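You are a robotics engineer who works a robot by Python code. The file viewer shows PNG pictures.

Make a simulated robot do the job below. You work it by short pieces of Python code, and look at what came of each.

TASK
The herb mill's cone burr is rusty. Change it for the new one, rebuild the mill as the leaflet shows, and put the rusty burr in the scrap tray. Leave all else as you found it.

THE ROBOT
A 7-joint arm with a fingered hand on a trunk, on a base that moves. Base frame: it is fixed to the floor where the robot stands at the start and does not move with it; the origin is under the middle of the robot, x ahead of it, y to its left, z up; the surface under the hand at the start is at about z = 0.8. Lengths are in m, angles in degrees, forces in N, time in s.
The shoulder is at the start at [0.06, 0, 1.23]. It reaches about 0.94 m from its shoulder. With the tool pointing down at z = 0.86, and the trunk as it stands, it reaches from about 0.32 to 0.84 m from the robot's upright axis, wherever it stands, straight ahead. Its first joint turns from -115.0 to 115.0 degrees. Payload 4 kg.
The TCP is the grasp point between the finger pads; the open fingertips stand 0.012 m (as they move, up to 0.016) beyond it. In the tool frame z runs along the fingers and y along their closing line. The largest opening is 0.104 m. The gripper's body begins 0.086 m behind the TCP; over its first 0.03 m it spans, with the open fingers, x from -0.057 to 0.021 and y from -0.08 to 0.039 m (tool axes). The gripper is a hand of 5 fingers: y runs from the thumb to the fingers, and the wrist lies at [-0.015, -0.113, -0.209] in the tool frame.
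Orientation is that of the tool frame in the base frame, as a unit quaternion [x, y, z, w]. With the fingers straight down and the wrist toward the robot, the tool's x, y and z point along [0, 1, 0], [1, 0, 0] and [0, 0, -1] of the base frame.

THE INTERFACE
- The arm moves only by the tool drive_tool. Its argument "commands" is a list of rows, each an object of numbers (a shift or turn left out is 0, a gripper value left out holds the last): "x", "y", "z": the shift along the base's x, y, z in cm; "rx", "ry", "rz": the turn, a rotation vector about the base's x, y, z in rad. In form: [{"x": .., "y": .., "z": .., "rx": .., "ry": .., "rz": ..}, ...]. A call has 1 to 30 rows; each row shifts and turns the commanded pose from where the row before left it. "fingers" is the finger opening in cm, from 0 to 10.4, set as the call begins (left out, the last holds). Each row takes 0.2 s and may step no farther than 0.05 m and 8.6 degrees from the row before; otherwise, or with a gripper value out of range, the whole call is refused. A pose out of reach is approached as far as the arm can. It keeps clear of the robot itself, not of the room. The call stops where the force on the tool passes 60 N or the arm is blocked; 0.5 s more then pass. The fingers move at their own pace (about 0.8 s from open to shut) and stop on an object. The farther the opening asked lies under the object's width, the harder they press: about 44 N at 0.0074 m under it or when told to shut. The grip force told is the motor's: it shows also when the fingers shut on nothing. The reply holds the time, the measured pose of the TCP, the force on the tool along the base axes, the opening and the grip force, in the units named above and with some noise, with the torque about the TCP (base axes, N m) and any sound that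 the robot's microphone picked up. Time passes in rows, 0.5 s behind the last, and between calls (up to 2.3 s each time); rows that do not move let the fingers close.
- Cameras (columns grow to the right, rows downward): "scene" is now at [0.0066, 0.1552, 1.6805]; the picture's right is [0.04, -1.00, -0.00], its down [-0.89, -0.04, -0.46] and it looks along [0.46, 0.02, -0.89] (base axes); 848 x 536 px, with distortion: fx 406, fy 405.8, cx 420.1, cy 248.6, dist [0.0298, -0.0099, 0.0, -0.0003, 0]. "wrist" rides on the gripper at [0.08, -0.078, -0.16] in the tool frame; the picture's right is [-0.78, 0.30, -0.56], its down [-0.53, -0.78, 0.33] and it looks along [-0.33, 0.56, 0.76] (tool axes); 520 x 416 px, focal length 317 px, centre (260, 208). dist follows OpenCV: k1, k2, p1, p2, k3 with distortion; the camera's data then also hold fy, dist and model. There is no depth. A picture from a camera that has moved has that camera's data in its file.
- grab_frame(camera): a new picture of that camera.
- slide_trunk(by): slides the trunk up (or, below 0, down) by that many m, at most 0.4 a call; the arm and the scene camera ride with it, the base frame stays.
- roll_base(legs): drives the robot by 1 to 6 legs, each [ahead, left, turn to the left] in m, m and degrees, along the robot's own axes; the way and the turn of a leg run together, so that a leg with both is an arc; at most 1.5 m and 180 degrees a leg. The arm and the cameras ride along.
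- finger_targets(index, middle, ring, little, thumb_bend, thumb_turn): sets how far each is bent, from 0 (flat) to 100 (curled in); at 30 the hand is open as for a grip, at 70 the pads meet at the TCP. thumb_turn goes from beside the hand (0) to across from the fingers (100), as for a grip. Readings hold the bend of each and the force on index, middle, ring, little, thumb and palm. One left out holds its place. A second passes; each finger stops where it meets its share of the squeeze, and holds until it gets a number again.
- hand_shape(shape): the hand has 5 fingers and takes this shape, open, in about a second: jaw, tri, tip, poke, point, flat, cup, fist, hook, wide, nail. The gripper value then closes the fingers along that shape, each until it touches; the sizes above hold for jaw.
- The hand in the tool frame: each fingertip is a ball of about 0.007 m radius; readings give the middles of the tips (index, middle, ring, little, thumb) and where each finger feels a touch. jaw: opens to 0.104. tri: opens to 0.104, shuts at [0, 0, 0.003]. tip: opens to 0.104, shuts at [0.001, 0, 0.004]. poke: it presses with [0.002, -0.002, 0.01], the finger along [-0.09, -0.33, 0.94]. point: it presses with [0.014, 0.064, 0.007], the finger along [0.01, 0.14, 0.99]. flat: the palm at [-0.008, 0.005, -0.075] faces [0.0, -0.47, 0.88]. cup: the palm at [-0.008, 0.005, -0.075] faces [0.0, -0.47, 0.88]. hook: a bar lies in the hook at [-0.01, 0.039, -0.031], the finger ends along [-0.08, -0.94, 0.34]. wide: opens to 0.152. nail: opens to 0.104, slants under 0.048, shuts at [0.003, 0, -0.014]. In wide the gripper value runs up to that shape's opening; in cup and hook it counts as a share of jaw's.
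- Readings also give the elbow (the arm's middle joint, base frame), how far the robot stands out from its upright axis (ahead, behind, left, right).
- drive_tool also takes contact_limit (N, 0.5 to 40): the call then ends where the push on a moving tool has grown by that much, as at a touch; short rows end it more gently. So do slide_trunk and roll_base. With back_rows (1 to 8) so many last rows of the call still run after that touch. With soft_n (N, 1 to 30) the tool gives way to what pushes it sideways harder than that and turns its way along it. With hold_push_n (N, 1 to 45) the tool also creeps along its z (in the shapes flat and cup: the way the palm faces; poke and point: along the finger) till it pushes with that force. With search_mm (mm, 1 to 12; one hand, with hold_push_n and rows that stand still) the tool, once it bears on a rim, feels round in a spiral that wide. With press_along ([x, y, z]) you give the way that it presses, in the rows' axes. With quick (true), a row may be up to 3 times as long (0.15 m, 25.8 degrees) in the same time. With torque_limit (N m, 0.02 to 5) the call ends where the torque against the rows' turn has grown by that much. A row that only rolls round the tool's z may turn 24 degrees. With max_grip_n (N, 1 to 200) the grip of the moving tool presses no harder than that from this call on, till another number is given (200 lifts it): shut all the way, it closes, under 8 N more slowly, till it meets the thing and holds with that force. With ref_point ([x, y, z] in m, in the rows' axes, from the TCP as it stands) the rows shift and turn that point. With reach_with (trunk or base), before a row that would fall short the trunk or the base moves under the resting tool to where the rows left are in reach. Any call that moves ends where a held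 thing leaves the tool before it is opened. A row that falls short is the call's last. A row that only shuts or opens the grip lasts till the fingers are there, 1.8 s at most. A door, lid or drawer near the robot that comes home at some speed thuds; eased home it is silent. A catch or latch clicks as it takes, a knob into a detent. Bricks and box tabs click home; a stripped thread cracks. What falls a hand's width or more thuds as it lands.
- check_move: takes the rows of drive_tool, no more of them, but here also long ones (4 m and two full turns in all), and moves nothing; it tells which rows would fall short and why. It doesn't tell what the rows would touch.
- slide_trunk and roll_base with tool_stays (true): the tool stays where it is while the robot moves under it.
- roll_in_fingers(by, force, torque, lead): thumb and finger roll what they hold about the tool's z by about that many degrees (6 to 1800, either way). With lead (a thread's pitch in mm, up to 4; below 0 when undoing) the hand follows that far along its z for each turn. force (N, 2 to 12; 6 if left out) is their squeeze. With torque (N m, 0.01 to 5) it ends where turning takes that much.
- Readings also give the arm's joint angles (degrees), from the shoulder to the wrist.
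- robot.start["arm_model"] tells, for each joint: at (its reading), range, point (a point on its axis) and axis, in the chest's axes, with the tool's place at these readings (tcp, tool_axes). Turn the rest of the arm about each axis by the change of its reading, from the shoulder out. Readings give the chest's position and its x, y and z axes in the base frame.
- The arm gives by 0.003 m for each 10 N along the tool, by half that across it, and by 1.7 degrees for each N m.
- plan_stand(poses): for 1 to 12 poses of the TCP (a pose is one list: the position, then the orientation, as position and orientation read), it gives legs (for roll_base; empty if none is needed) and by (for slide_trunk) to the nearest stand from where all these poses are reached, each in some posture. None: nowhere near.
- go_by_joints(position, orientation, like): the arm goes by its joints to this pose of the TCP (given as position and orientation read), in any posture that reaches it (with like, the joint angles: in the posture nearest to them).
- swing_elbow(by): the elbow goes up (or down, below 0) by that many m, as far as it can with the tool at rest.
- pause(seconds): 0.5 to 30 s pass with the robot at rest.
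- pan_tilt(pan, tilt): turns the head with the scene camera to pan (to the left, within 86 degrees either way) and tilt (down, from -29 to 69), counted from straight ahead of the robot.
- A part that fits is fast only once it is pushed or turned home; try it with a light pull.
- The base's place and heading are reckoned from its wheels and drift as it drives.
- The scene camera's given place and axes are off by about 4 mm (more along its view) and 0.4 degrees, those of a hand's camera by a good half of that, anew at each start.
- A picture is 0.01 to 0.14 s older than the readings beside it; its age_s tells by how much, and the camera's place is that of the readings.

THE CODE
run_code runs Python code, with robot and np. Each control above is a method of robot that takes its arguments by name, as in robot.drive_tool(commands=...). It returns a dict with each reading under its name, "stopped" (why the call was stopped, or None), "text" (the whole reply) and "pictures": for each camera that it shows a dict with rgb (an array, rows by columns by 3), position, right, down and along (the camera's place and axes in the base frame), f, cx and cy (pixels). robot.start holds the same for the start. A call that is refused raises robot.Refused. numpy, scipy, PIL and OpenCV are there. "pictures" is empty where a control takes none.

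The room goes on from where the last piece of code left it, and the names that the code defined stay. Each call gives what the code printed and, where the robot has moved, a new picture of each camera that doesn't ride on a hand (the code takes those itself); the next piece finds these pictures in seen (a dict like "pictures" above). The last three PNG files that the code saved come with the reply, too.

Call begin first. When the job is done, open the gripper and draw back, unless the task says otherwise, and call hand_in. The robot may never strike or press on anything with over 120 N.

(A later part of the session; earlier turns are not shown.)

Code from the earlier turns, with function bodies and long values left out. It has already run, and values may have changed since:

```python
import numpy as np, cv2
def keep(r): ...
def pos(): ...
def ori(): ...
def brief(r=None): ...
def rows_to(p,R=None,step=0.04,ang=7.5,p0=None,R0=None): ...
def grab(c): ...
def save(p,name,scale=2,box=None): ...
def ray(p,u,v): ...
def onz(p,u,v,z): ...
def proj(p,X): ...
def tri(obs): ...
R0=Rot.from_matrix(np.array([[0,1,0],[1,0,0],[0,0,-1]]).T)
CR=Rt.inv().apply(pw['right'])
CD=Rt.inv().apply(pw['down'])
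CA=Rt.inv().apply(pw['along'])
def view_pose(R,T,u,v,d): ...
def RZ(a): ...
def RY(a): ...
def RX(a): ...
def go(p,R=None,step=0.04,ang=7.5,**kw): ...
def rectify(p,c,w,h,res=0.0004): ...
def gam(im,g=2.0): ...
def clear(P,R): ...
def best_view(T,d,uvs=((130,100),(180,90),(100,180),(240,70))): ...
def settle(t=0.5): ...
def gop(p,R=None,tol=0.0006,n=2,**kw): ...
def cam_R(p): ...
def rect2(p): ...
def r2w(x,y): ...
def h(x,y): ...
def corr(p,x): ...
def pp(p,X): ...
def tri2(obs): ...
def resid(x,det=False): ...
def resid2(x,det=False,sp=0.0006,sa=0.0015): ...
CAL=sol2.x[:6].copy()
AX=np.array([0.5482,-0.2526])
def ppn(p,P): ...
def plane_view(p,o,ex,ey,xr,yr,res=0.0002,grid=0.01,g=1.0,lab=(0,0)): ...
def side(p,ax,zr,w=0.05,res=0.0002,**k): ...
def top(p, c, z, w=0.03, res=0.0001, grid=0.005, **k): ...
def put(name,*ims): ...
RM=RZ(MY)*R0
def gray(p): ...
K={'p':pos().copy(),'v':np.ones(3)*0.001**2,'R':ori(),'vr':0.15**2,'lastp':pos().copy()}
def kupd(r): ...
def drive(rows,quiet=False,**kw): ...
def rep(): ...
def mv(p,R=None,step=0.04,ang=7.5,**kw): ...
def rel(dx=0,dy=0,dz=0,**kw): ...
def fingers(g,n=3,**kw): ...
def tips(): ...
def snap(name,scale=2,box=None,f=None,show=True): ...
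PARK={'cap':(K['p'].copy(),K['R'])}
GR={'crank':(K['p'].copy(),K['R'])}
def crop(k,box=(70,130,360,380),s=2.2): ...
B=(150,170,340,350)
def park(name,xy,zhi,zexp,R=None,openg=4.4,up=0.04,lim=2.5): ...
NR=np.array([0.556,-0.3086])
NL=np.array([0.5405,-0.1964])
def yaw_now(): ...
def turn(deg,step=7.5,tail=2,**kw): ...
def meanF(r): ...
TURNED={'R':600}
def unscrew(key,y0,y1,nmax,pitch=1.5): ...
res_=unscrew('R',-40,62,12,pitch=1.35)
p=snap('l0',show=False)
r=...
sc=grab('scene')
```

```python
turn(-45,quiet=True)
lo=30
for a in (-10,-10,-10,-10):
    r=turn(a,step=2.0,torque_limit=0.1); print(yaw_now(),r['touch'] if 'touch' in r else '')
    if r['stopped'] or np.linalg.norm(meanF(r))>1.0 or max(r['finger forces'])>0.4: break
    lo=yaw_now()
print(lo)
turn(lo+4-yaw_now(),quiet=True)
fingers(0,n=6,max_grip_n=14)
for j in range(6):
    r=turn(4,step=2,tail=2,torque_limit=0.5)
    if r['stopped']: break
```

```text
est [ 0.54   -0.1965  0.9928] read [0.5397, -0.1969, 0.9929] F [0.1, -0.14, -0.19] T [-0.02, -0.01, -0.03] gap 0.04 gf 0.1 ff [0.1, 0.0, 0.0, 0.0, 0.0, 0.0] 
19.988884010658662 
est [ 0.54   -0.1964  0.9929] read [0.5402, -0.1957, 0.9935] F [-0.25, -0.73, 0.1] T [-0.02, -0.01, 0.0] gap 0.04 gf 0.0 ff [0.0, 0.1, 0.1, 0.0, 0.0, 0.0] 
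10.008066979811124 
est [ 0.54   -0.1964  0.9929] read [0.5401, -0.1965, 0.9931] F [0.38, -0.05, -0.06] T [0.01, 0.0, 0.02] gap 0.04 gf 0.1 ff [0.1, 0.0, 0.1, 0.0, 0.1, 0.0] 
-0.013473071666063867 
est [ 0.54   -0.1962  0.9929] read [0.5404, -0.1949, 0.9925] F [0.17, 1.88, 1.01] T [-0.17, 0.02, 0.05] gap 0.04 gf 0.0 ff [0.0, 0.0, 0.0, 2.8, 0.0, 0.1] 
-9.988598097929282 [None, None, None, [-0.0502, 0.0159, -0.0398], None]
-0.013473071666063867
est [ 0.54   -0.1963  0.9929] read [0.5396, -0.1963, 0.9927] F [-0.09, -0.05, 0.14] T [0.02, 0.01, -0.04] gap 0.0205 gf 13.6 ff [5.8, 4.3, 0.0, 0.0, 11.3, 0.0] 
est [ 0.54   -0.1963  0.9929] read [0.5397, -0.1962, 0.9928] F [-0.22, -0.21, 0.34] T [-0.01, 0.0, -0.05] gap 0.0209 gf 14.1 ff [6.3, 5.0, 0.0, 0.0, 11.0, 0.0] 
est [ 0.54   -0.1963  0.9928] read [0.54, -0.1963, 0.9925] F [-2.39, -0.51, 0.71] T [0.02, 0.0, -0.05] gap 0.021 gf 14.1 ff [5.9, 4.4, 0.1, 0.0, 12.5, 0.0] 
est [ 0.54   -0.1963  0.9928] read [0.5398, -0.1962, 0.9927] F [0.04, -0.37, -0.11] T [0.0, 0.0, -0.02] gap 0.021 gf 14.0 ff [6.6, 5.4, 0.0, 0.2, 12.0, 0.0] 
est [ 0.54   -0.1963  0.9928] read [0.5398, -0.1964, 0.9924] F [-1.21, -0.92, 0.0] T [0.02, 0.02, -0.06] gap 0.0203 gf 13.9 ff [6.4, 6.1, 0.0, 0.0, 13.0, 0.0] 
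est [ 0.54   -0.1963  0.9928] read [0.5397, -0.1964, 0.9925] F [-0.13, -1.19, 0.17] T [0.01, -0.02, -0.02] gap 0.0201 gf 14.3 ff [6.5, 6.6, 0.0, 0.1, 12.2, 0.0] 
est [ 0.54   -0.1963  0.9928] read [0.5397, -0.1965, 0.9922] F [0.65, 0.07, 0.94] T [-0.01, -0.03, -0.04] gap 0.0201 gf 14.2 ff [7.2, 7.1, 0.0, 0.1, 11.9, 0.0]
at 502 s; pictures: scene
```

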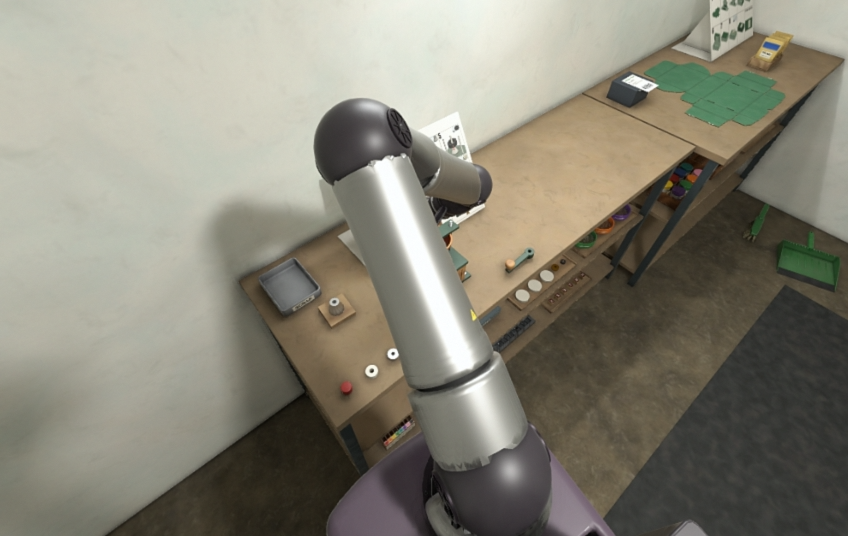

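```python
_kupd=kupd
FREEZE={'on':False}
def kupd(r):
    if FREEZE['on']: K['lastp']=np.array(r['position']); return
    _kupd(r)
TURNED['L']=24
FREEZE['on']=True
def unscrew(key,y0,y1,nmax,pitch=1.25,test_from=1150):
    for k in range(nmax):
        turn(y0-yaw_now(),quiet=True,tail=0)
        fingers(0,n=4,max_grip_n=11,quiet=True)
        n=int(np.ceil((y1-y0)/7.5)); a=(y1-y0)/n
        r=drive([dict(rz=np.radians(a),z=pitch*a/3600)]*n+[{}]*2,torque_limit=0.35,quiet=True)
        if r['stopped']: rep(); return 'stop'
        TURNED[key]+=y1-y0
        f0=meanF(r); tq=r['torque'][2]
        print(k,TURNED[key],'z',K['p'][2].round(4),r['position'][2],'F',f0,'tq',tq,'gap',r['finger_gap'])
        if TURNED[key]>=test_from:
            r=drive([dict(z=0.09)]*2+[{}]*3,quiet=True); f1=meanF(r); print('  pull',f1)
            if f1[2]>-1.8:
                r=drive([dict(z=0.1)]*2+[{}]*3,quiet=True); f2=meanF(r); print('  more',f2)
                if f2[2]>-1.8: return 'free'
                drive([dict(z=-0.2)],quiet=True)
            drive([dict(z=-0.18)],quiet=True)
        fingers(3.8,n=2,quiet=True)
    return 'on'
fingers(3.8,n=2,quiet=True)
rel(dz=-0.0004,quiet=True)
res_=unscrew('L',4,75,26); print(res_)
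rep()
p2=snap('l2',show=False)
put('b.png',crop('l2',B,3))
```

```text
0 95 z 0.9927 0.9925 F [2.21 1.47 0.82] tq -0.05 gap 0.0195
1 166 z 0.9929 0.9933 F [ 2.61  3.55 -0.12] tq -0.06 gap 0.0187
2 237 z 0.9932 0.992 F [ 3.14  1.19 -0.28] tq -0.03 gap 0.0204
3 308 z 0.9934 0.9925 F [2.15 1.11 0.11] tq -0.03 gap 0.0179
4 379 z 0.9937 0.9928 F [ 3.3   1.   -0.59] tq -0.01 gap 0.0183
5 450 z 0.9939 0.9919 F [0.21 1.98 1.83] tq -0.05 gap 0.0192
6 521 z 0.9942 0.9917 F [ 1.8   2.05 -0.13] tq -0.02 gap 0.0206
7 592 z 0.9944 0.9934 F [0.93 3.13 1.92] tq -0.04 gap 0.0177
8 663 z 0.9947 0.9934 F [ 2.82  3.24 -0.06] tq -0.03 gap 0.0201
9 734 z 0.9949 0.9931 F [3.82 0.74 2.29] tq 0.0 gap 0.0172
10 805 z 0.9951 0.9923 F [-0.61  2.26  1.25] tq -0.06 gap 0.019
11 876 z 0.9954 0.9926 F [2.37 2.04 0.58] tq -0.04 gap 0.0205
12 947 z 0.9956 0.9927 F [ 2.23  1.45 -0.08] tq -0.01 gap 0.0221
13 1018 z 0.9959 0.9933 F [1.51 2.09 2.15] tq -0.04 gap 0.0157
14 1089 z 0.9961 0.9928 F [0.72 2.29 0.24] tq -0.02 gap 0.0163
15 1160 z 0.9964 0.9915 F [1.02 1.14 1.51] tq -0.05 gap 0.0199
  pull [ 0.48 -0.04 -2.79]
16 1231 z 0.9966 0.992 F [ 1.95  1.93 -0.12] tq -0.03 gap 0.0197
  pull [ 1.81  2.   -1.59]
  more [ 2.22  1.85 -5.51]
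17 1302 z 0.9969 0.9926 F [2.1  3.96 0.05] tq -0.05 gap 0.0189
  pull [ 2.76  3.69 -1.53]
  more [ 4.17  3.11 -5.46]
18 1373 z 0.9971 0.9928 F [ 2.87  0.67 -0.47] tq 0.0 gap 0.0206
  pull [ 2.31  1.28 -1.64]
  more [ 2.23  1.39 -5.  ]
19 1444 z 0.9974 0.9933 F [1.79 1.18 1.68] tq -0.01 gap 0.019
  pull [ 2.2   1.37 -1.14]
  more [ 2.3   1.35 -3.48]
20 1515 z 0.9976 0.9931 F [ 0.22  2.23 -0.14] tq 0.04 gap 0.0197
  pull [ 0.85  2.26 -0.77]
  more [ 1.01  1.78 -1.15]
free
est [ 0.54   -0.1963  1.0014] read [0.5403, -0.1955, 0.9958] F [1.01, 1.78, -1.15] T [-0.02, -0.02, 0.02] gap 0.0208 gf 11.2 ff [6.5, 6.6, 0.0, 0.0, 8.7, 0.0]
at 705 s; pictures: scene, b.png
```

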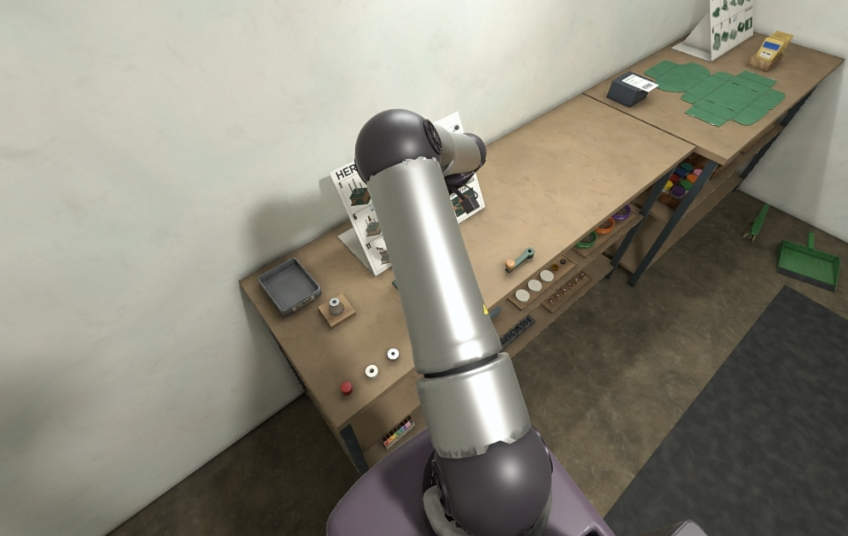

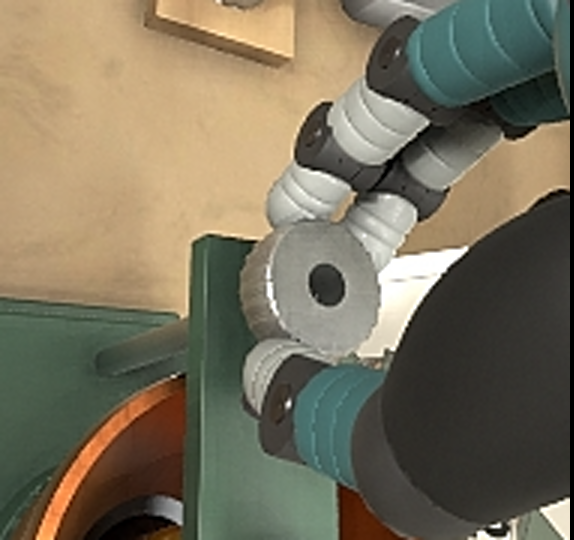

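```python
FREEZE['on']=False
K['p'][2]=0.9960; K['v'][2]=0.001**2
drive([dict(z=-0.19)]*2+[{}]*2)
fingers(3.8,n=3)
rel(dz=0.0045,dx=0.0002,dy=0.0003)
p=snap('l3',show=False)
r=fingers(0,n=5,max_grip_n=9); print(r['touch'])
r=rel(dz=0.014,step=0.002,contact_limit=4)
p=snap('l4',show=False)
put('a.png',crop('l3',B,3),crop('l4',B,3))
```

```text
est [ 0.5399 -0.196   0.9924] read [0.5398, -0.1958, 0.9925] F [1.75, 2.58, 0.1] T [0.02, -0.04, -0.04] gap 0.0209 gf 11.2 ff [6.4, 7.1, 0.0, 0.0, 8.9, 0.0] 
est [ 0.54   -0.1958  0.9923] read [0.5401, -0.1953, 0.9922] F [0.22, 0.59, 0.1] T [0.01, 0.01, 0.01] gap 0.0365 gf 0.0 ff [0.0, 0.0, 0.0, 0.0, 0.0, 0.0] 
est [ 0.5399 -0.1954  0.9965] read [0.5391, -0.1952, 0.9958] F [0.1, 0.2, -1.2] T [0.01, -0.02, 0.0] gap 0.0365 gf 0.1 ff [0.1, 0.0, 0.0, 0.0, 0.0, 0.0] 
est [ 0.5399 -0.1953  0.9966] read [0.5401, -0.1951, 0.9966] F [-0.04, 0.18, 0.29] T [0.02, -0.02, 0.03] gap 0.0186 gf 7.5 ff [2.7, 4.2, 0.0, 0.0, 7.1, 0.0] 
[[0.0066, 0.0115, 0.0038], [-0.0069, 0.0108, 0.004], None, None, [0.0005, -0.0129, 0.0037]]
est [ 0.5399 -0.1953  1.0108] read [0.5399, -0.1953, 1.0121] F [-0.1, 0.2, 0.5] T [0.03, -0.01, 0.0] gap 0.019 gf 8.7 ff [3.7, 5.3, 0.0, 0.1, 8.6, 0.0]
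at 713 s; pictures: scene, a.png
```

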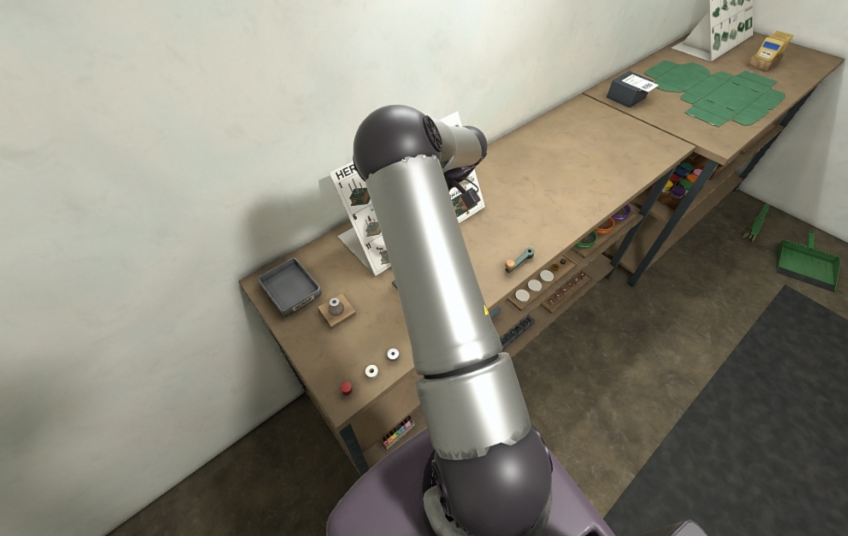

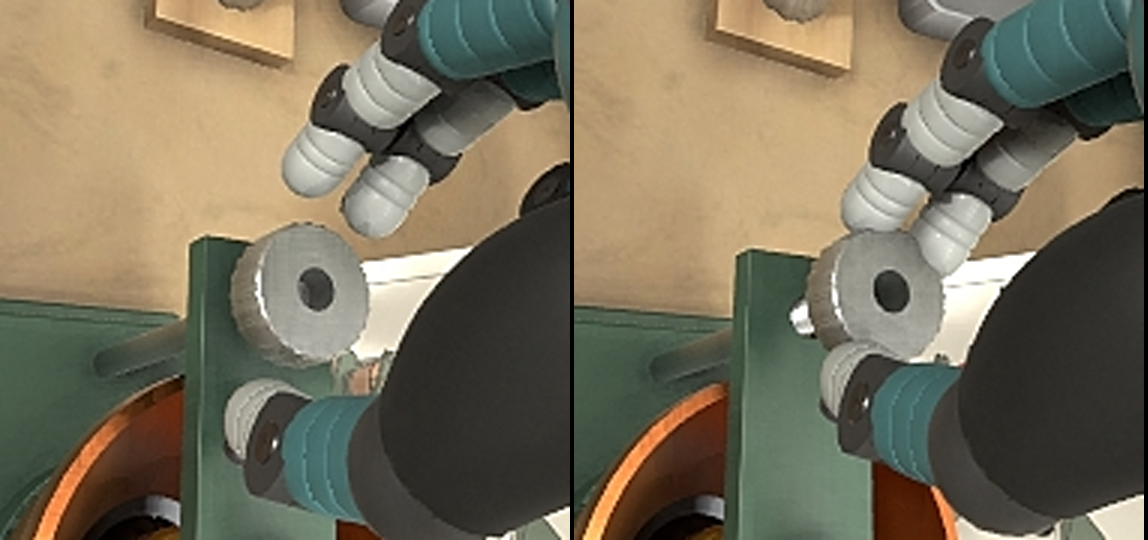

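```python
rel(dz=0.07,step=0.02,quiet=True)
park('nutL',(0.416,-0.112),1.08,0.812,RM)
put('a.png',crop('nutL_p0',B),crop('nutL_p2',B))
mv([0.416,-0.112,1.08],RM,quiet=True)
mv([0.50,-0.27,1.08],RM,quiet=True)
FREEZE['on']=True
for s in (0.004,0.014,-0.014,-0.004):
    z0=pos()[2]
    for j in range(3): drive([dict(z=s)]*30,quiet=True)
    print(s,'expected mm',s*900,'got',(pos()[2]-z0)*1000)
z0=pos()[2]
for j in range(8): drive([dict(z=0.004,rz=0.02*(-1)**j)]*15,quiet=True)
print('with turning: expected',4.8,'got',(pos()[2]-z0)*1000)
z0=pos()[2]
for j in range(8): drive([dict(z=0.004,rz=0.02*(-1)**j)]*15,quiet=True,torque_limit=0.35)
print('with torque limit: expected',4.8,'got',(pos()[2]-z0)*1000)
FREEZE['on']=False; rep()
```

```text
est [ 0.4159 -0.112   0.8154] read [0.4164, -0.1124, 0.8154] F [-0.1, 0.0, -0.5] T [-0.01, 0.0, 0.0] gap 0.019 gf 9.0 ff [2.8, 5.3, 0.0, 0.0, 8.5, 0.0] STOP stopped in row 7: the force on the tool changed by as much as was asked; the commanded pose now lies on the row's line, as far along as the tool got
est [ 0.4159 -0.1121  0.8552] read [0.4159, -0.1123, 0.855] F [-0.4, 0.1, -0.3] T [-0.01, 0.01, -0.03] gap 0.0438 gf 0.1 ff [0.0, 0.0, 0.0, 0.0, 0.0, 0.1] 
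0.004 expected mm 3.6 got -0.09999999999998899
0.014 expected mm 12.6 got 7.800000000000029
-0.014 expected mm -12.6 got -9.800000000000031
-0.004 expected mm -3.6 got 0.09999999999998899
with turning: expected 4.8 got 0.09999999999998899
with torque limit: expected 4.8 got -0.7999999999999119
est [ 0.4996 -0.2698  1.09  ] read [0.4996, -0.2695, 1.0786] F [-0.6, -0.8, -0.2] T [0.02, -0.02, 0.01] gap 0.0438 gf 0.0 ff [0.0, 0.1, 0.0, 0.0, 0.1, 0.0]
at 856 s; pictures: scene, a.png
```

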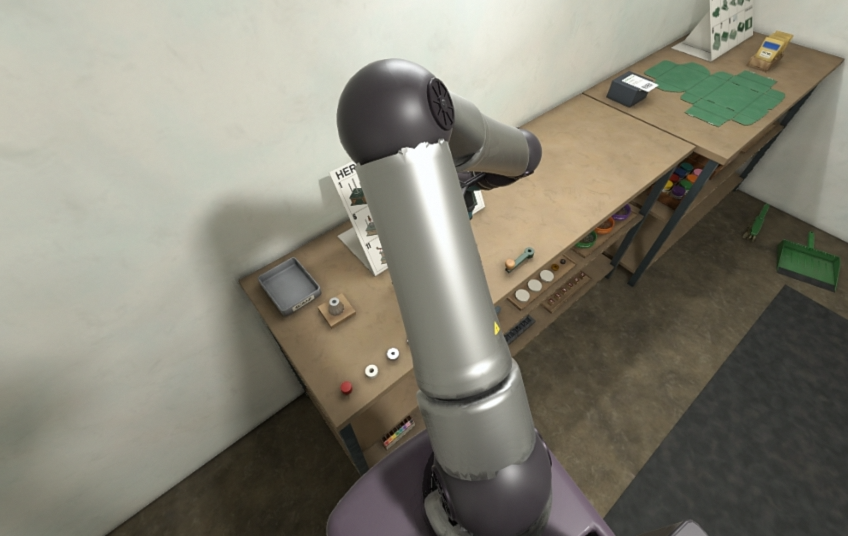

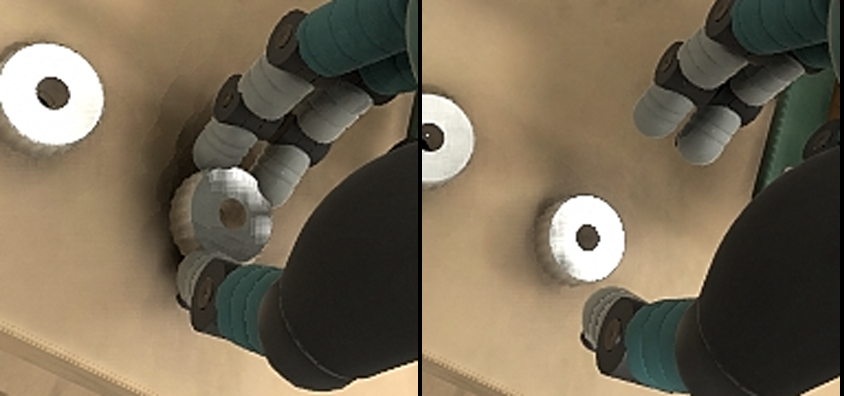

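```python
_drive=drive
def qrows(rows):
    out=[];acc={a:0. for a in('x','y','z','rx','ry','rz')};don=dict(acc)
    for w in rows:
        o={}
        for a in acc:
            acc[a]+=w.get(a,0); v=round(acc[a]-don[a],2 if len(a)==1 else 3); don[a]+=v
            if v: o[a]=float(v)
        out.append(o)
    return out
def drive(rows,quiet=False,**kw): return _drive(qrows(rows),quiet=quiet,**kw)
K['p']=pos().copy(); K['v']=np.ones(3)*0.001**2; K['R']=ori(); K['vr']=0.15**2
mv([0.52,-0.29,1.07],RM,quiet=True)
mv([0.54,-0.30,1.06],RM,quiet=True)
p=snap('b0')
mv([AX[0],AX[1],1.06],RM,quiet=True)
fingers(4.8,quiet=True)
for z in (1.04,1.02,1.0): mv([AX[0],AX[1],z],RM,step=0.01,quiet=True)
mv([AX[0],AX[1],0.9825],RM,step=0.003,contact_limit=3)
p1=snap('b1',show=False)
put('a.png',top(p,AX,0.981,w=0.08,res=0.0002,grid=0.01),crop('b1'))
```

```text
est [ 0.5481 -0.2526  0.9824] read [0.548, -0.2528, 0.982] F [-0.7, 0.2, 0.5] T [-0.02, -0.02, 0.04] gap 0.0469 gf 0.0 ff [0.0, 0.0, 0.0, 0.1, 0.1, 0.0]
at 865 s; pictures: scene, b0.png, a.png
```

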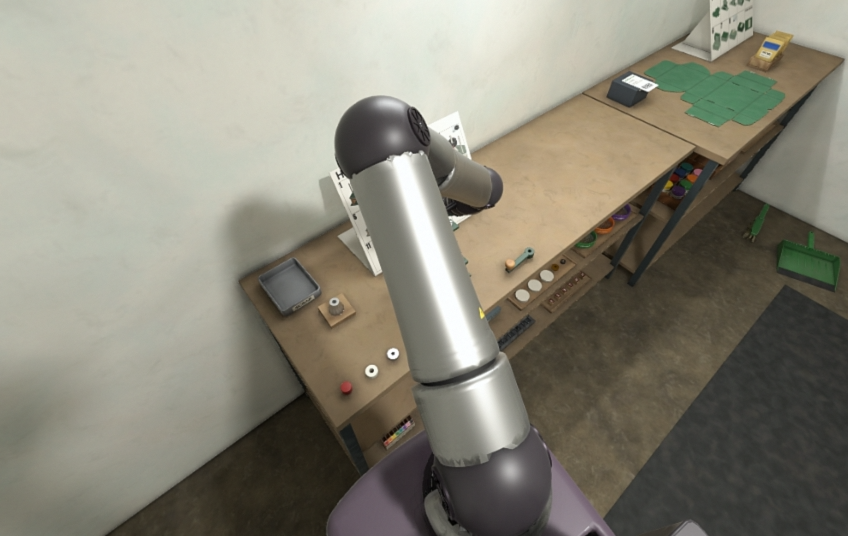

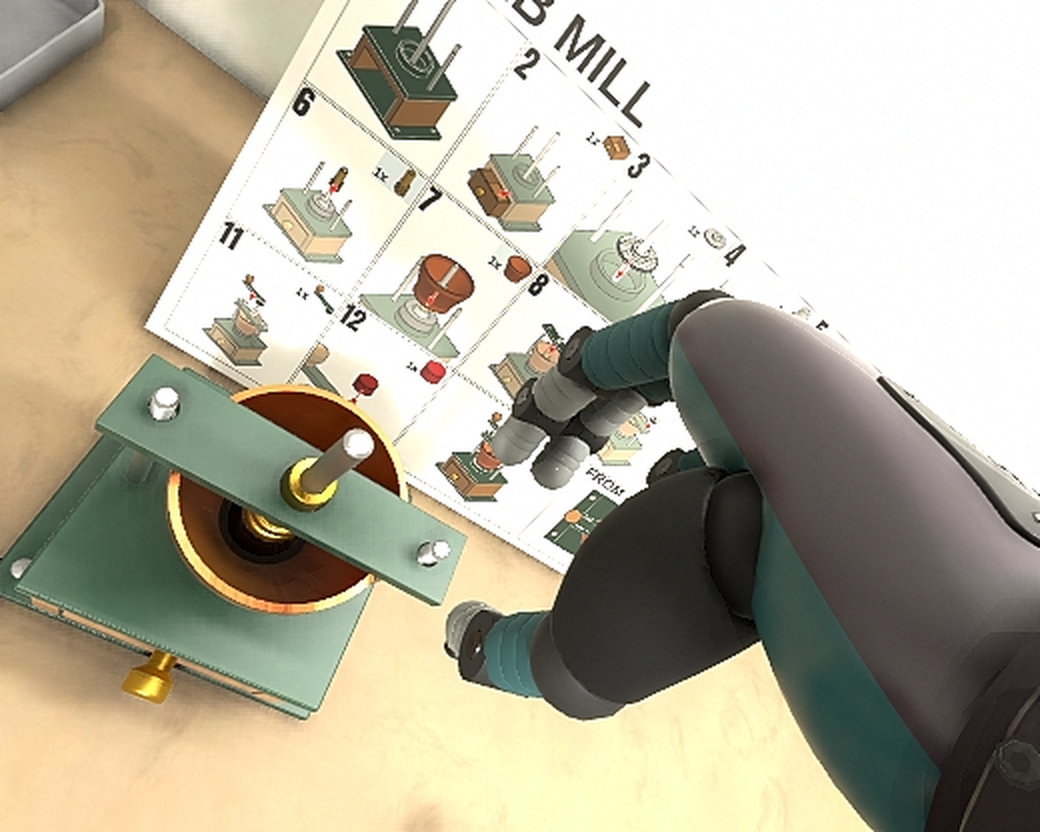

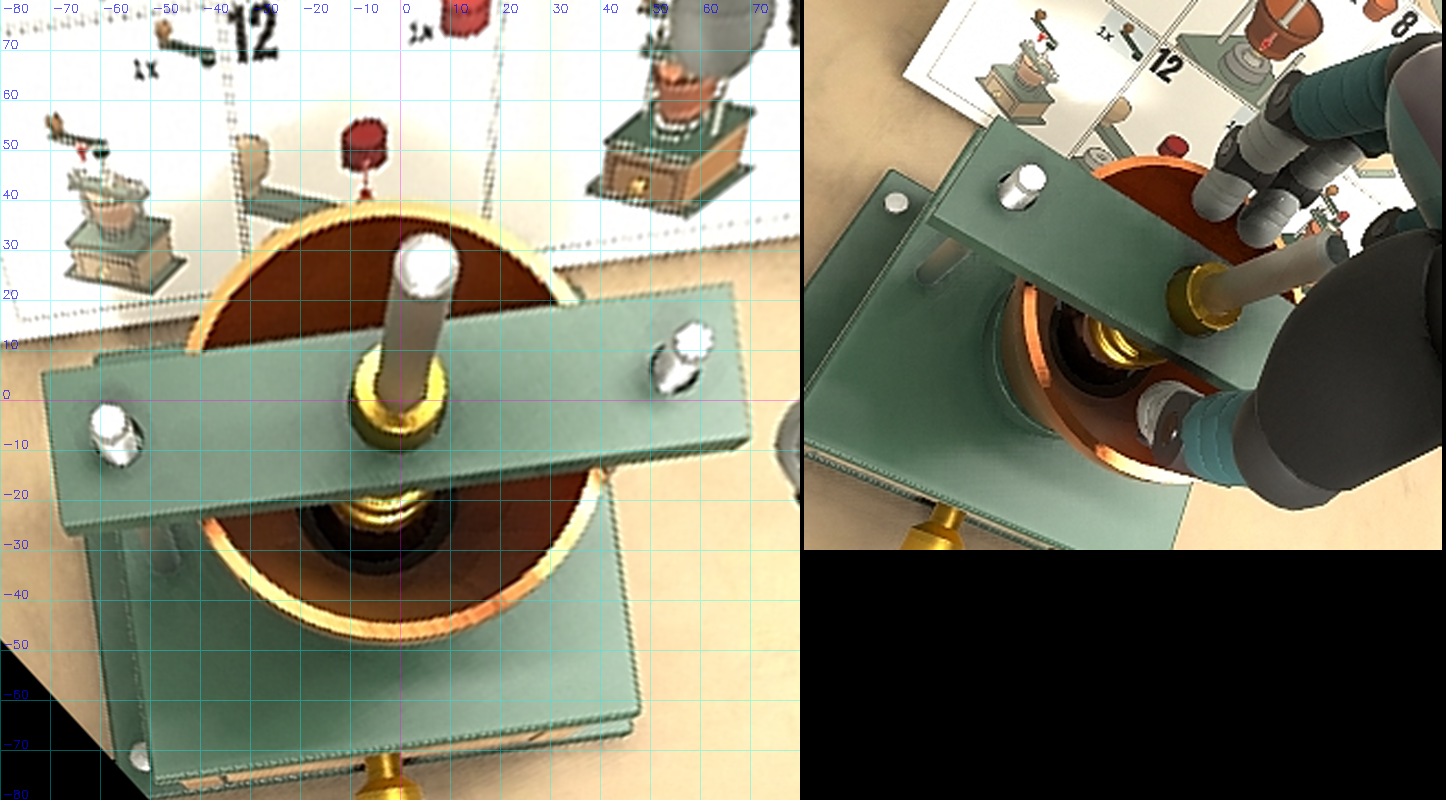

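```python
rel(dz=-0.001,quiet=True)
r=fingers(0,n=6,max_grip_n=11); print(r['touch'],r['fingertips'])
GR['bridge']=(K['p'].copy(),K['R'])
snap('b2',show=False)
r=rel(dz=0.006,step=0.001,contact_limit=5); print(r['touch'])
snap('b3',show=False)
if not r['stopped']:
    r=rel(dz=0.012,step=0.002,contact_limit=5); print(r['touch'])
snap('b4',show=False)
put('a.png',crop('b2',s=1.6),crop('b3',s=1.6),crop('b4',s=1.6))
```

```text
est [ 0.5483 -0.2528  0.9816] read [0.5486, -0.2537, 0.982] F [-0.1, 0.1, 1.01] T [0.01, 0.01, 0.0] gap 0.0262 gf 11.1 ff [4.3, 5.0, 0.0, 0.1, 9.6, 0.1] 
[[0.0085, 0.0149, 0.006], [-0.0089, 0.0157, 0.0052], None, None, [-0.0002, -0.016, 0.0061]] [[0.0092, 0.021, 0.0043], [-0.0092, 0.0209, 0.0037], [-0.0253, -0.0066, -0.0629], [-0.0365, -0.0065, -0.0694], [0.0001, -0.0203, 0.0032]]
est [ 0.5483 -0.2528  0.9847] read [0.5489, -0.2522, 0.9847] F [-0.3, -0.1, 4.5] T [-0.02, -0.02, -0.01] gap 0.0245 gf 9.6 ff [1.6, 3.7, 0.0, 0.1, 4.9, 0.0] STOP stopped in row 4: the force on the tool changed by as much as was asked; the commanded pose now lies on the row's line, as far along as the tool got
[[0.0091, 0.0157, 0.0087], [-0.0061, 0.0163, 0.0109], None, None, [-0.0029, -0.0151, 0.0092]]
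at 870 s; pictures: scene, a.png
```

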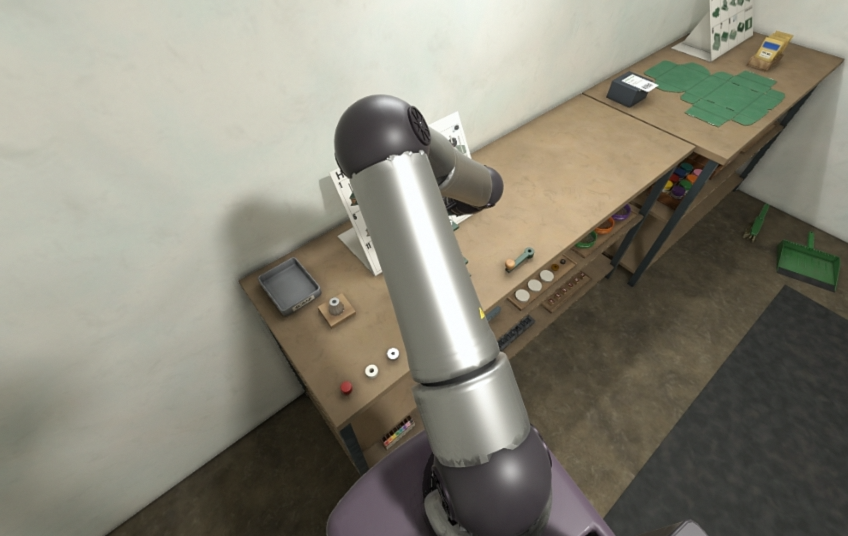

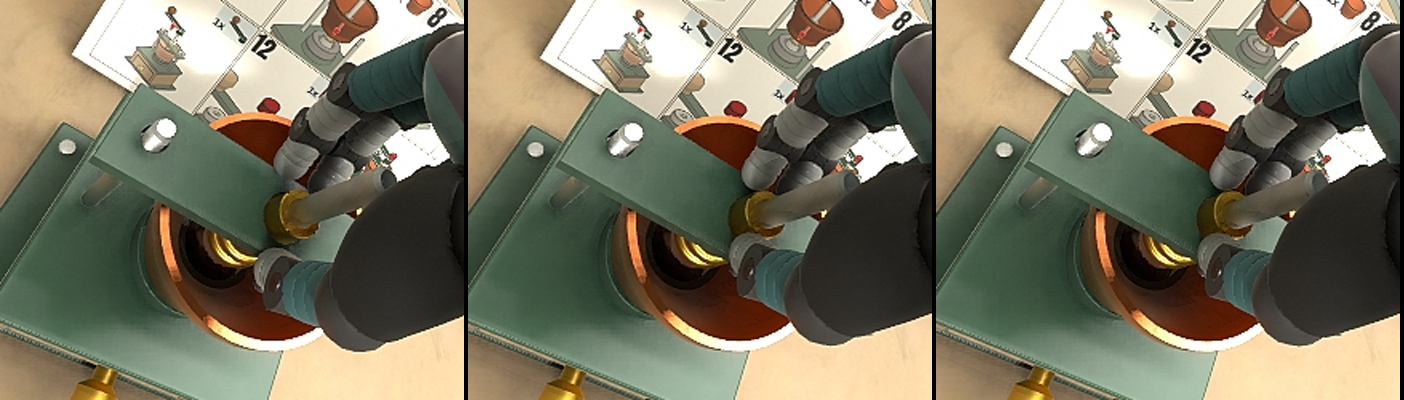

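```python
fingers(4.8,quiet=True)
mv([AX[0],AX[1],1.06],RM,step=0.02,quiet=True)
q=AX+(NR-AX)*0.55
mv([q[0],q[1],1.06],RM,quiet=True)
fingers(0.6,quiet=True)
mv([q[0],q[1],0.998],RM,step=0.01,quiet=True)
r=mv([q[0],q[1],0.98],RM,step=0.001,contact_limit=2)
print(r.get('touch'),r['fingertips'])
for i in range(3):
    r=drive([dict(z=-0.05),{},{},{}]); print(r.get('touch'),r['fingertips'])
    if meanF(r)[2]>3: break
p=snap('b5',show=False)
rel(dz=0.01,step=0.005)
put('a.png',crop('b5'),top(p,q,0.978,w=0.05,res=0.0002,grid=0.01))
```

```text
est [ 0.5525 -0.2834  0.9887] read [0.5535, -0.2839, 0.9887] F [0.2, 0.5, 0.8] T [0.0, -0.01, -0.04] gap 0.0058 gf 0.0 ff [0.1, 0.1, 0.0, 0.0, 0.1, 0.1] STOP stopped in row 11: the force on the tool changed by as much as was asked; the commanded pose now lies on the row's line, as far along as the tool got
None [[0.0097, 0.0099, 0.0036], [-0.0092, 0.0092, 0.0037], [-0.0254, -0.0071, -0.0562], [-0.0354, -0.0073, -0.0619], [-0.0003, -0.0112, 0.0027]]
est [ 0.5522 -0.2837  0.9881] read [0.5512, -0.2847, 0.9881] F [0.53, -0.17, 1.33] T [-0.01, 0.01, 0.0] gap 0.0062 gf 0.1 ff [0.5, 0.0, 0.0, 0.0, 0.7, 0.0] 
[[0.0048, 0.0114, 0.0117], None, None, None, [0.0031, -0.0135, 0.0118]] [[0.0097, 0.0099, 0.0036], [-0.0092, 0.0092, 0.0037], [-0.0254, -0.0071, -0.0562], [-0.0354, -0.0073, -0.0619], [-0.0003, -0.0112, 0.0027]]
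est [ 0.5522 -0.2837  0.9876] read [0.551, -0.2847, 0.988] F [0.36, 0.44, 1.58] T [0.01, -0.01, 0.01] gap 0.0074 gf 0.0 ff [0.1, 0.0, 0.0, 0.1, 1.5, 0.0] 
[None, None, None, None, [0.0029, -0.014, 0.0117]] [[0.0091, 0.0098, 0.003], [-0.0092, 0.0092, 0.0037], [-0.0254, -0.0071, -0.0562], [-0.0354, -0.0073, -0.0619], [-0.0003, -0.0112, 0.0027]]
est [ 0.552  -0.2839  0.9876] read [0.5511, -0.2846, 0.9884] F [-0.37, -0.5, 2.54] T [0.0, 0.03, 0.0] gap 0.0045 gf 0.1 ff [0.1, 0.0, 0.0, 0.1, 3.4, 0.0] 
[None, None, None, None, [0.0032, -0.0137, 0.013]] [[0.0084, 0.0099, 0.004], [-0.0092, 0.0092, 0.0037], [-0.0254, -0.0071, -0.0562], [-0.0354, -0.0073, -0.0619], [0.0002, -0.0111, 0.0043]]
est [ 0.5518 -0.2839  0.9977] read [0.5506, -0.2843, 0.9981] F [0.6, 0.6, 0.5] T [0.02, 0.0, 0.0] gap 0.006 gf 0.1 ff [0.0, 0.0, 0.0, 0.1, 0.0, 0.1]
at 884 s; pictures: scene, a.png
```

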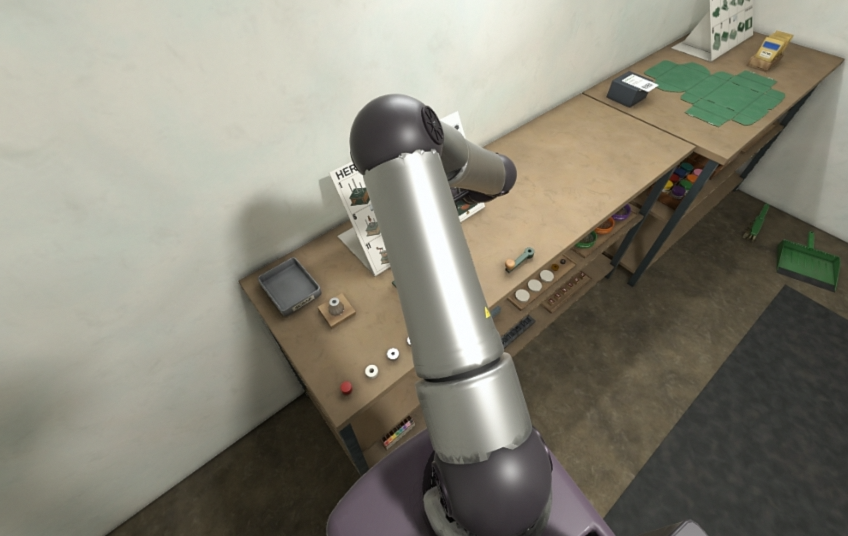

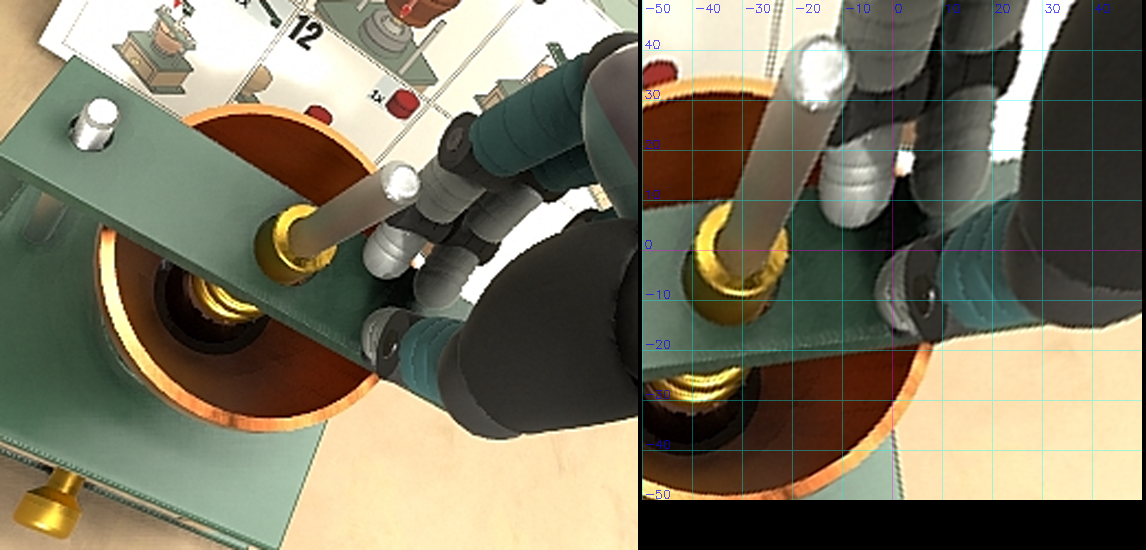

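```python
CAL0=CAL.copy()
CAL[:3]=CAL0[:3]+0.0037*np.array([CR[2],CD[2],CA[2]])
mv([q[0],q[1],1.06],RM,step=0.02,quiet=True)
fingers(4.8,quiet=True)
mv([AX[0],AX[1],1.06],RM,quiet=True)
for z in (1.04,1.02,0.995): mv([AX[0],AX[1],z],RM,step=0.01,quiet=True)
mv([AX[0],AX[1],0.9768],RM,step=0.003,contact_limit=3)
r=fingers(0,n=6,max_grip_n=11); print(r['touch'],r['fingertips'])
GR['bridge']=(K['p'].copy(),K['R'])
snap('b2',show=False)
r=rel(dz=0.006,step=0.001,contact_limit=5); print(r['touch'])
snap('b3',show=False)
if not r['stopped']:
    r=rel(dz=0.012,step=0.002,contact_limit=5); print(r['touch'])
snap('b4',show=False)
put('a.png',crop('b2',s=1.6),crop('b3',s=1.6),crop('b4',s=1.6))
```

```text
est [ 0.5482 -0.2527  0.9768] read [0.5486, -0.2532, 0.9767] F [0.5, 0.0, 0.5] T [-0.01, 0.04, 0.02] gap 0.0471 gf 0.0 ff [0.1, 0.0, 0.0, 0.1, 0.1, 0.0] 
est [ 0.5482 -0.2527  0.9767] read [0.5485, -0.2523, 0.9754] F [0.14, -0.09, 0.08] T [0.01, 0.0, -0.01] gap 0.0288 gf 11.0 ff [4.9, 5.2, 0.0, 0.0, 10.1, 0.0] 
[[0.0094, 0.0163, 0.0032], [-0.0094, 0.0164, 0.0047], None, None, [-0.0006, -0.0167, 0.0034]] [[0.0089, 0.0208, 0.0034], [-0.0091, 0.0207, 0.0039], [-0.0251, -0.0064, -0.0631], [-0.0357, -0.0071, -0.0675], [-0.0003, -0.0213, 0.0026]]
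est [ 0.5482 -0.2525  0.9824] read [0.548, -0.2513, 0.9807] F [-0.3, -0.5, -1.4] T [0.02, -0.01, -0.02] gap 0.0285 gf 10.6 ff [4.8, 5.2, 0.0, 0.0, 10.4, 0.0] 
[[0.0086, 0.0154, 0.0036], [-0.0087, 0.0164, 0.0049], None, None, [-0.0011, -0.017, 0.0026]]
est [ 0.5482 -0.2524  0.9943] read [0.5486, -0.2517, 0.9932] F [-0.3, -0.2, -0.5] T [-0.01, -0.02, -0.03] gap 0.0285 gf 11.2 ff [4.9, 5.3, 0.0, 0.0, 10.2, 0.0] 
[[0.0078, 0.0161, 0.0031], [-0.0084, 0.0167, 0.0041], None, None, [-0.0015, -0.0158, 0.0037]]
at 900 s; pictures: scene, a.png
```

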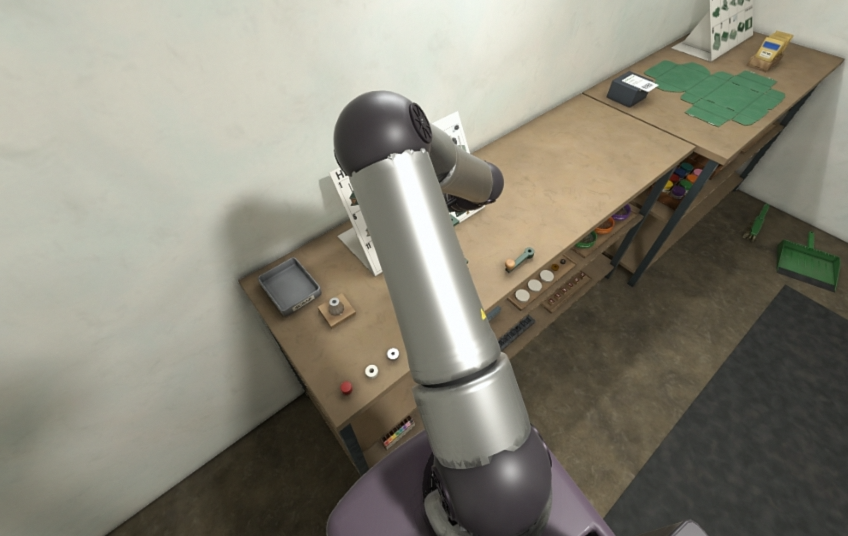

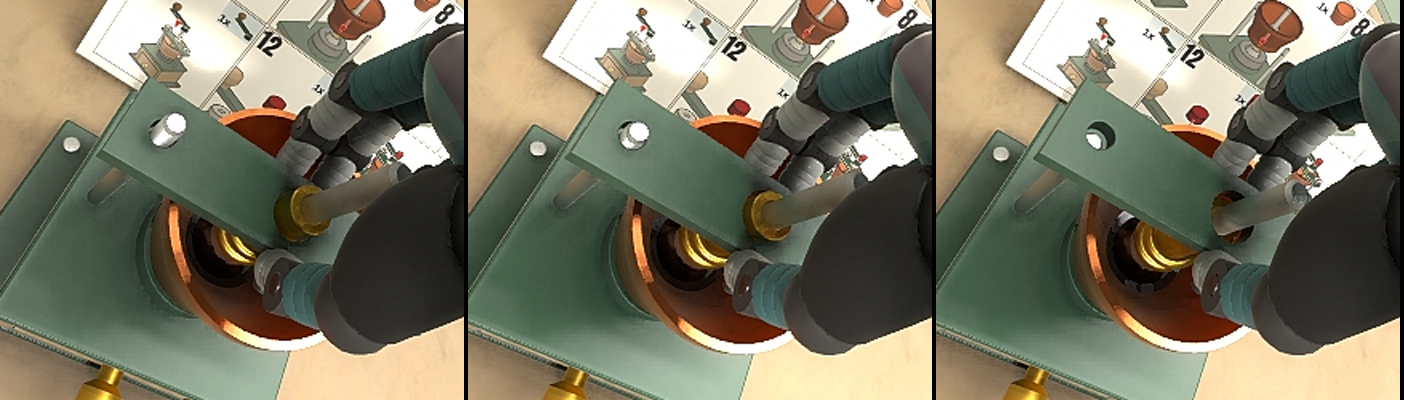

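```python
r=rel(dz=0.055,step=0.004,contact_limit=4)
if not r['stopped']:
    snap('b6',show=False)
    mid=(PARK['nutR'][0][:2]+PARK['nutL'][0][:2])/2
    park('bridge',mid,1.075,0.8175,RM,openg=4.8)
    put('a.png',crop('b6',s=1.6),crop('bridge_p0',s=1.6),crop('bridge_p2',s=1.6))
```

```text
est [ 0.5482 -0.2524  1.0492] read [0.5479, -0.2524, 1.0482] F [-0.2, 0.2, -0.3] T [0.05, -0.02, 0.02] gap 0.0279 gf 11.2 ff [4.3, 5.3, 0.0, 0.0, 9.6, 0.0] 
est [ 0.4127 -0.0834  0.8229] read [0.4128, -0.0821, 0.8229] F [0.2, 0.2, 0.1] T [0.01, 0.01, -0.04] gap 0.029 gf 11.5 ff [4.7, 5.3, 0.0, 0.0, 9.6, 0.0] STOP stopped in row 7: the force on the tool changed by as much as was asked; the commanded pose now lies on the row's line, as far along as the tool got
est [ 0.4128 -0.0835  0.8619] read [0.4132, -0.084, 0.8611] F [0.2, 0.3, -0.2] T [-0.01, 0.03, -0.03] gap 0.0473 gf 0.1 ff [0.0, 0.1, 0.0, 0.0, 0.0, 0.0]
at 916 s; pictures: scene, a.png
```

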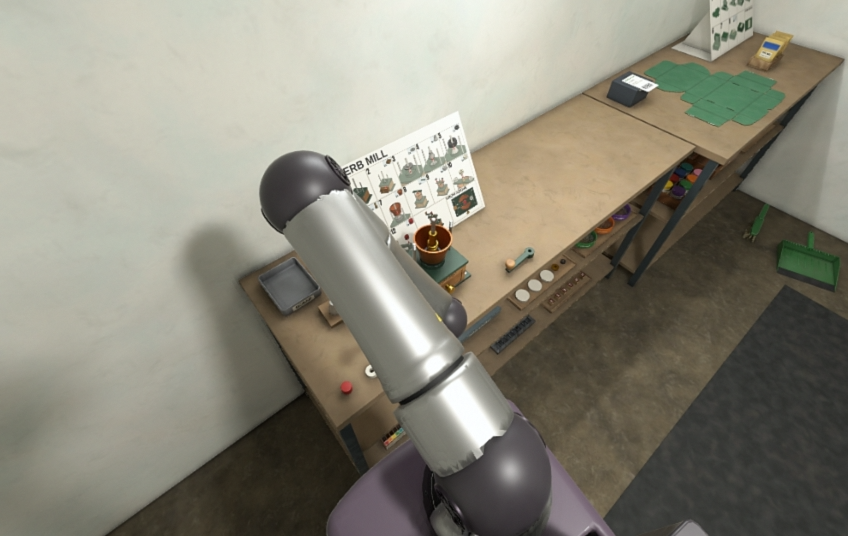

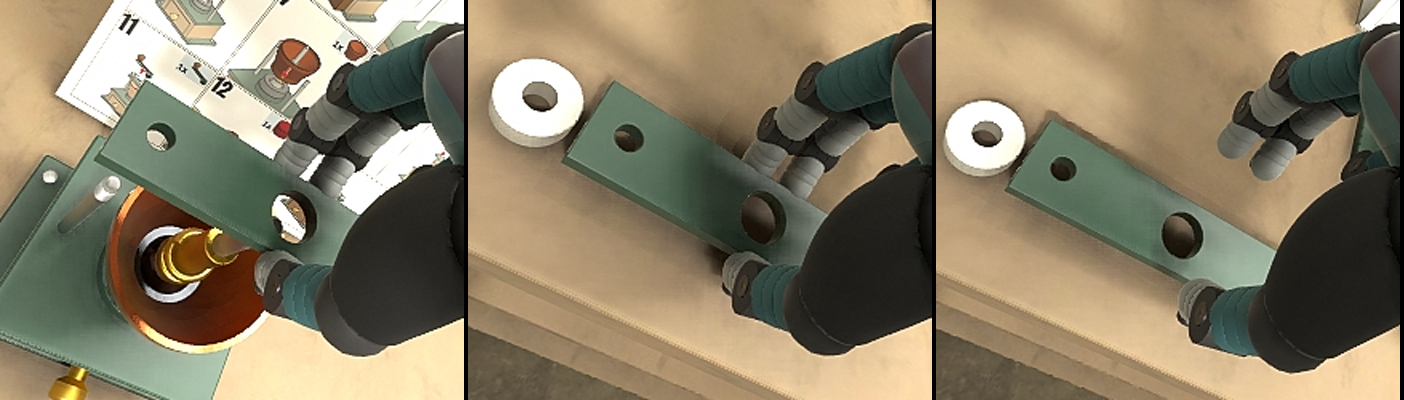

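```python
CAL[:3]=CAL0[:3]+0.001*np.array([CR[2],CD[2],CA[2]])
mv([0.413,-0.083,1.08],RM,quiet=True)
mv([0.56,-0.31,1.07],RM,quiet=True)
p=snap('h0')
mv([0.44,-0.34,1.07],RZ(25)*R0,quiet=True)
mv([0.44,-0.34,0.95],RY(-15)*RZ(30)*R0,quiet=True)
p1=snap('h1',show=False)
put('a.png',side(p1,AX,(0.86,1.05),0.075),top(p,AX,0.965,w=0.07,res=0.0002,grid=0.01))
```

```text
at 923 s; pictures: scene, h0.png, a.png
```

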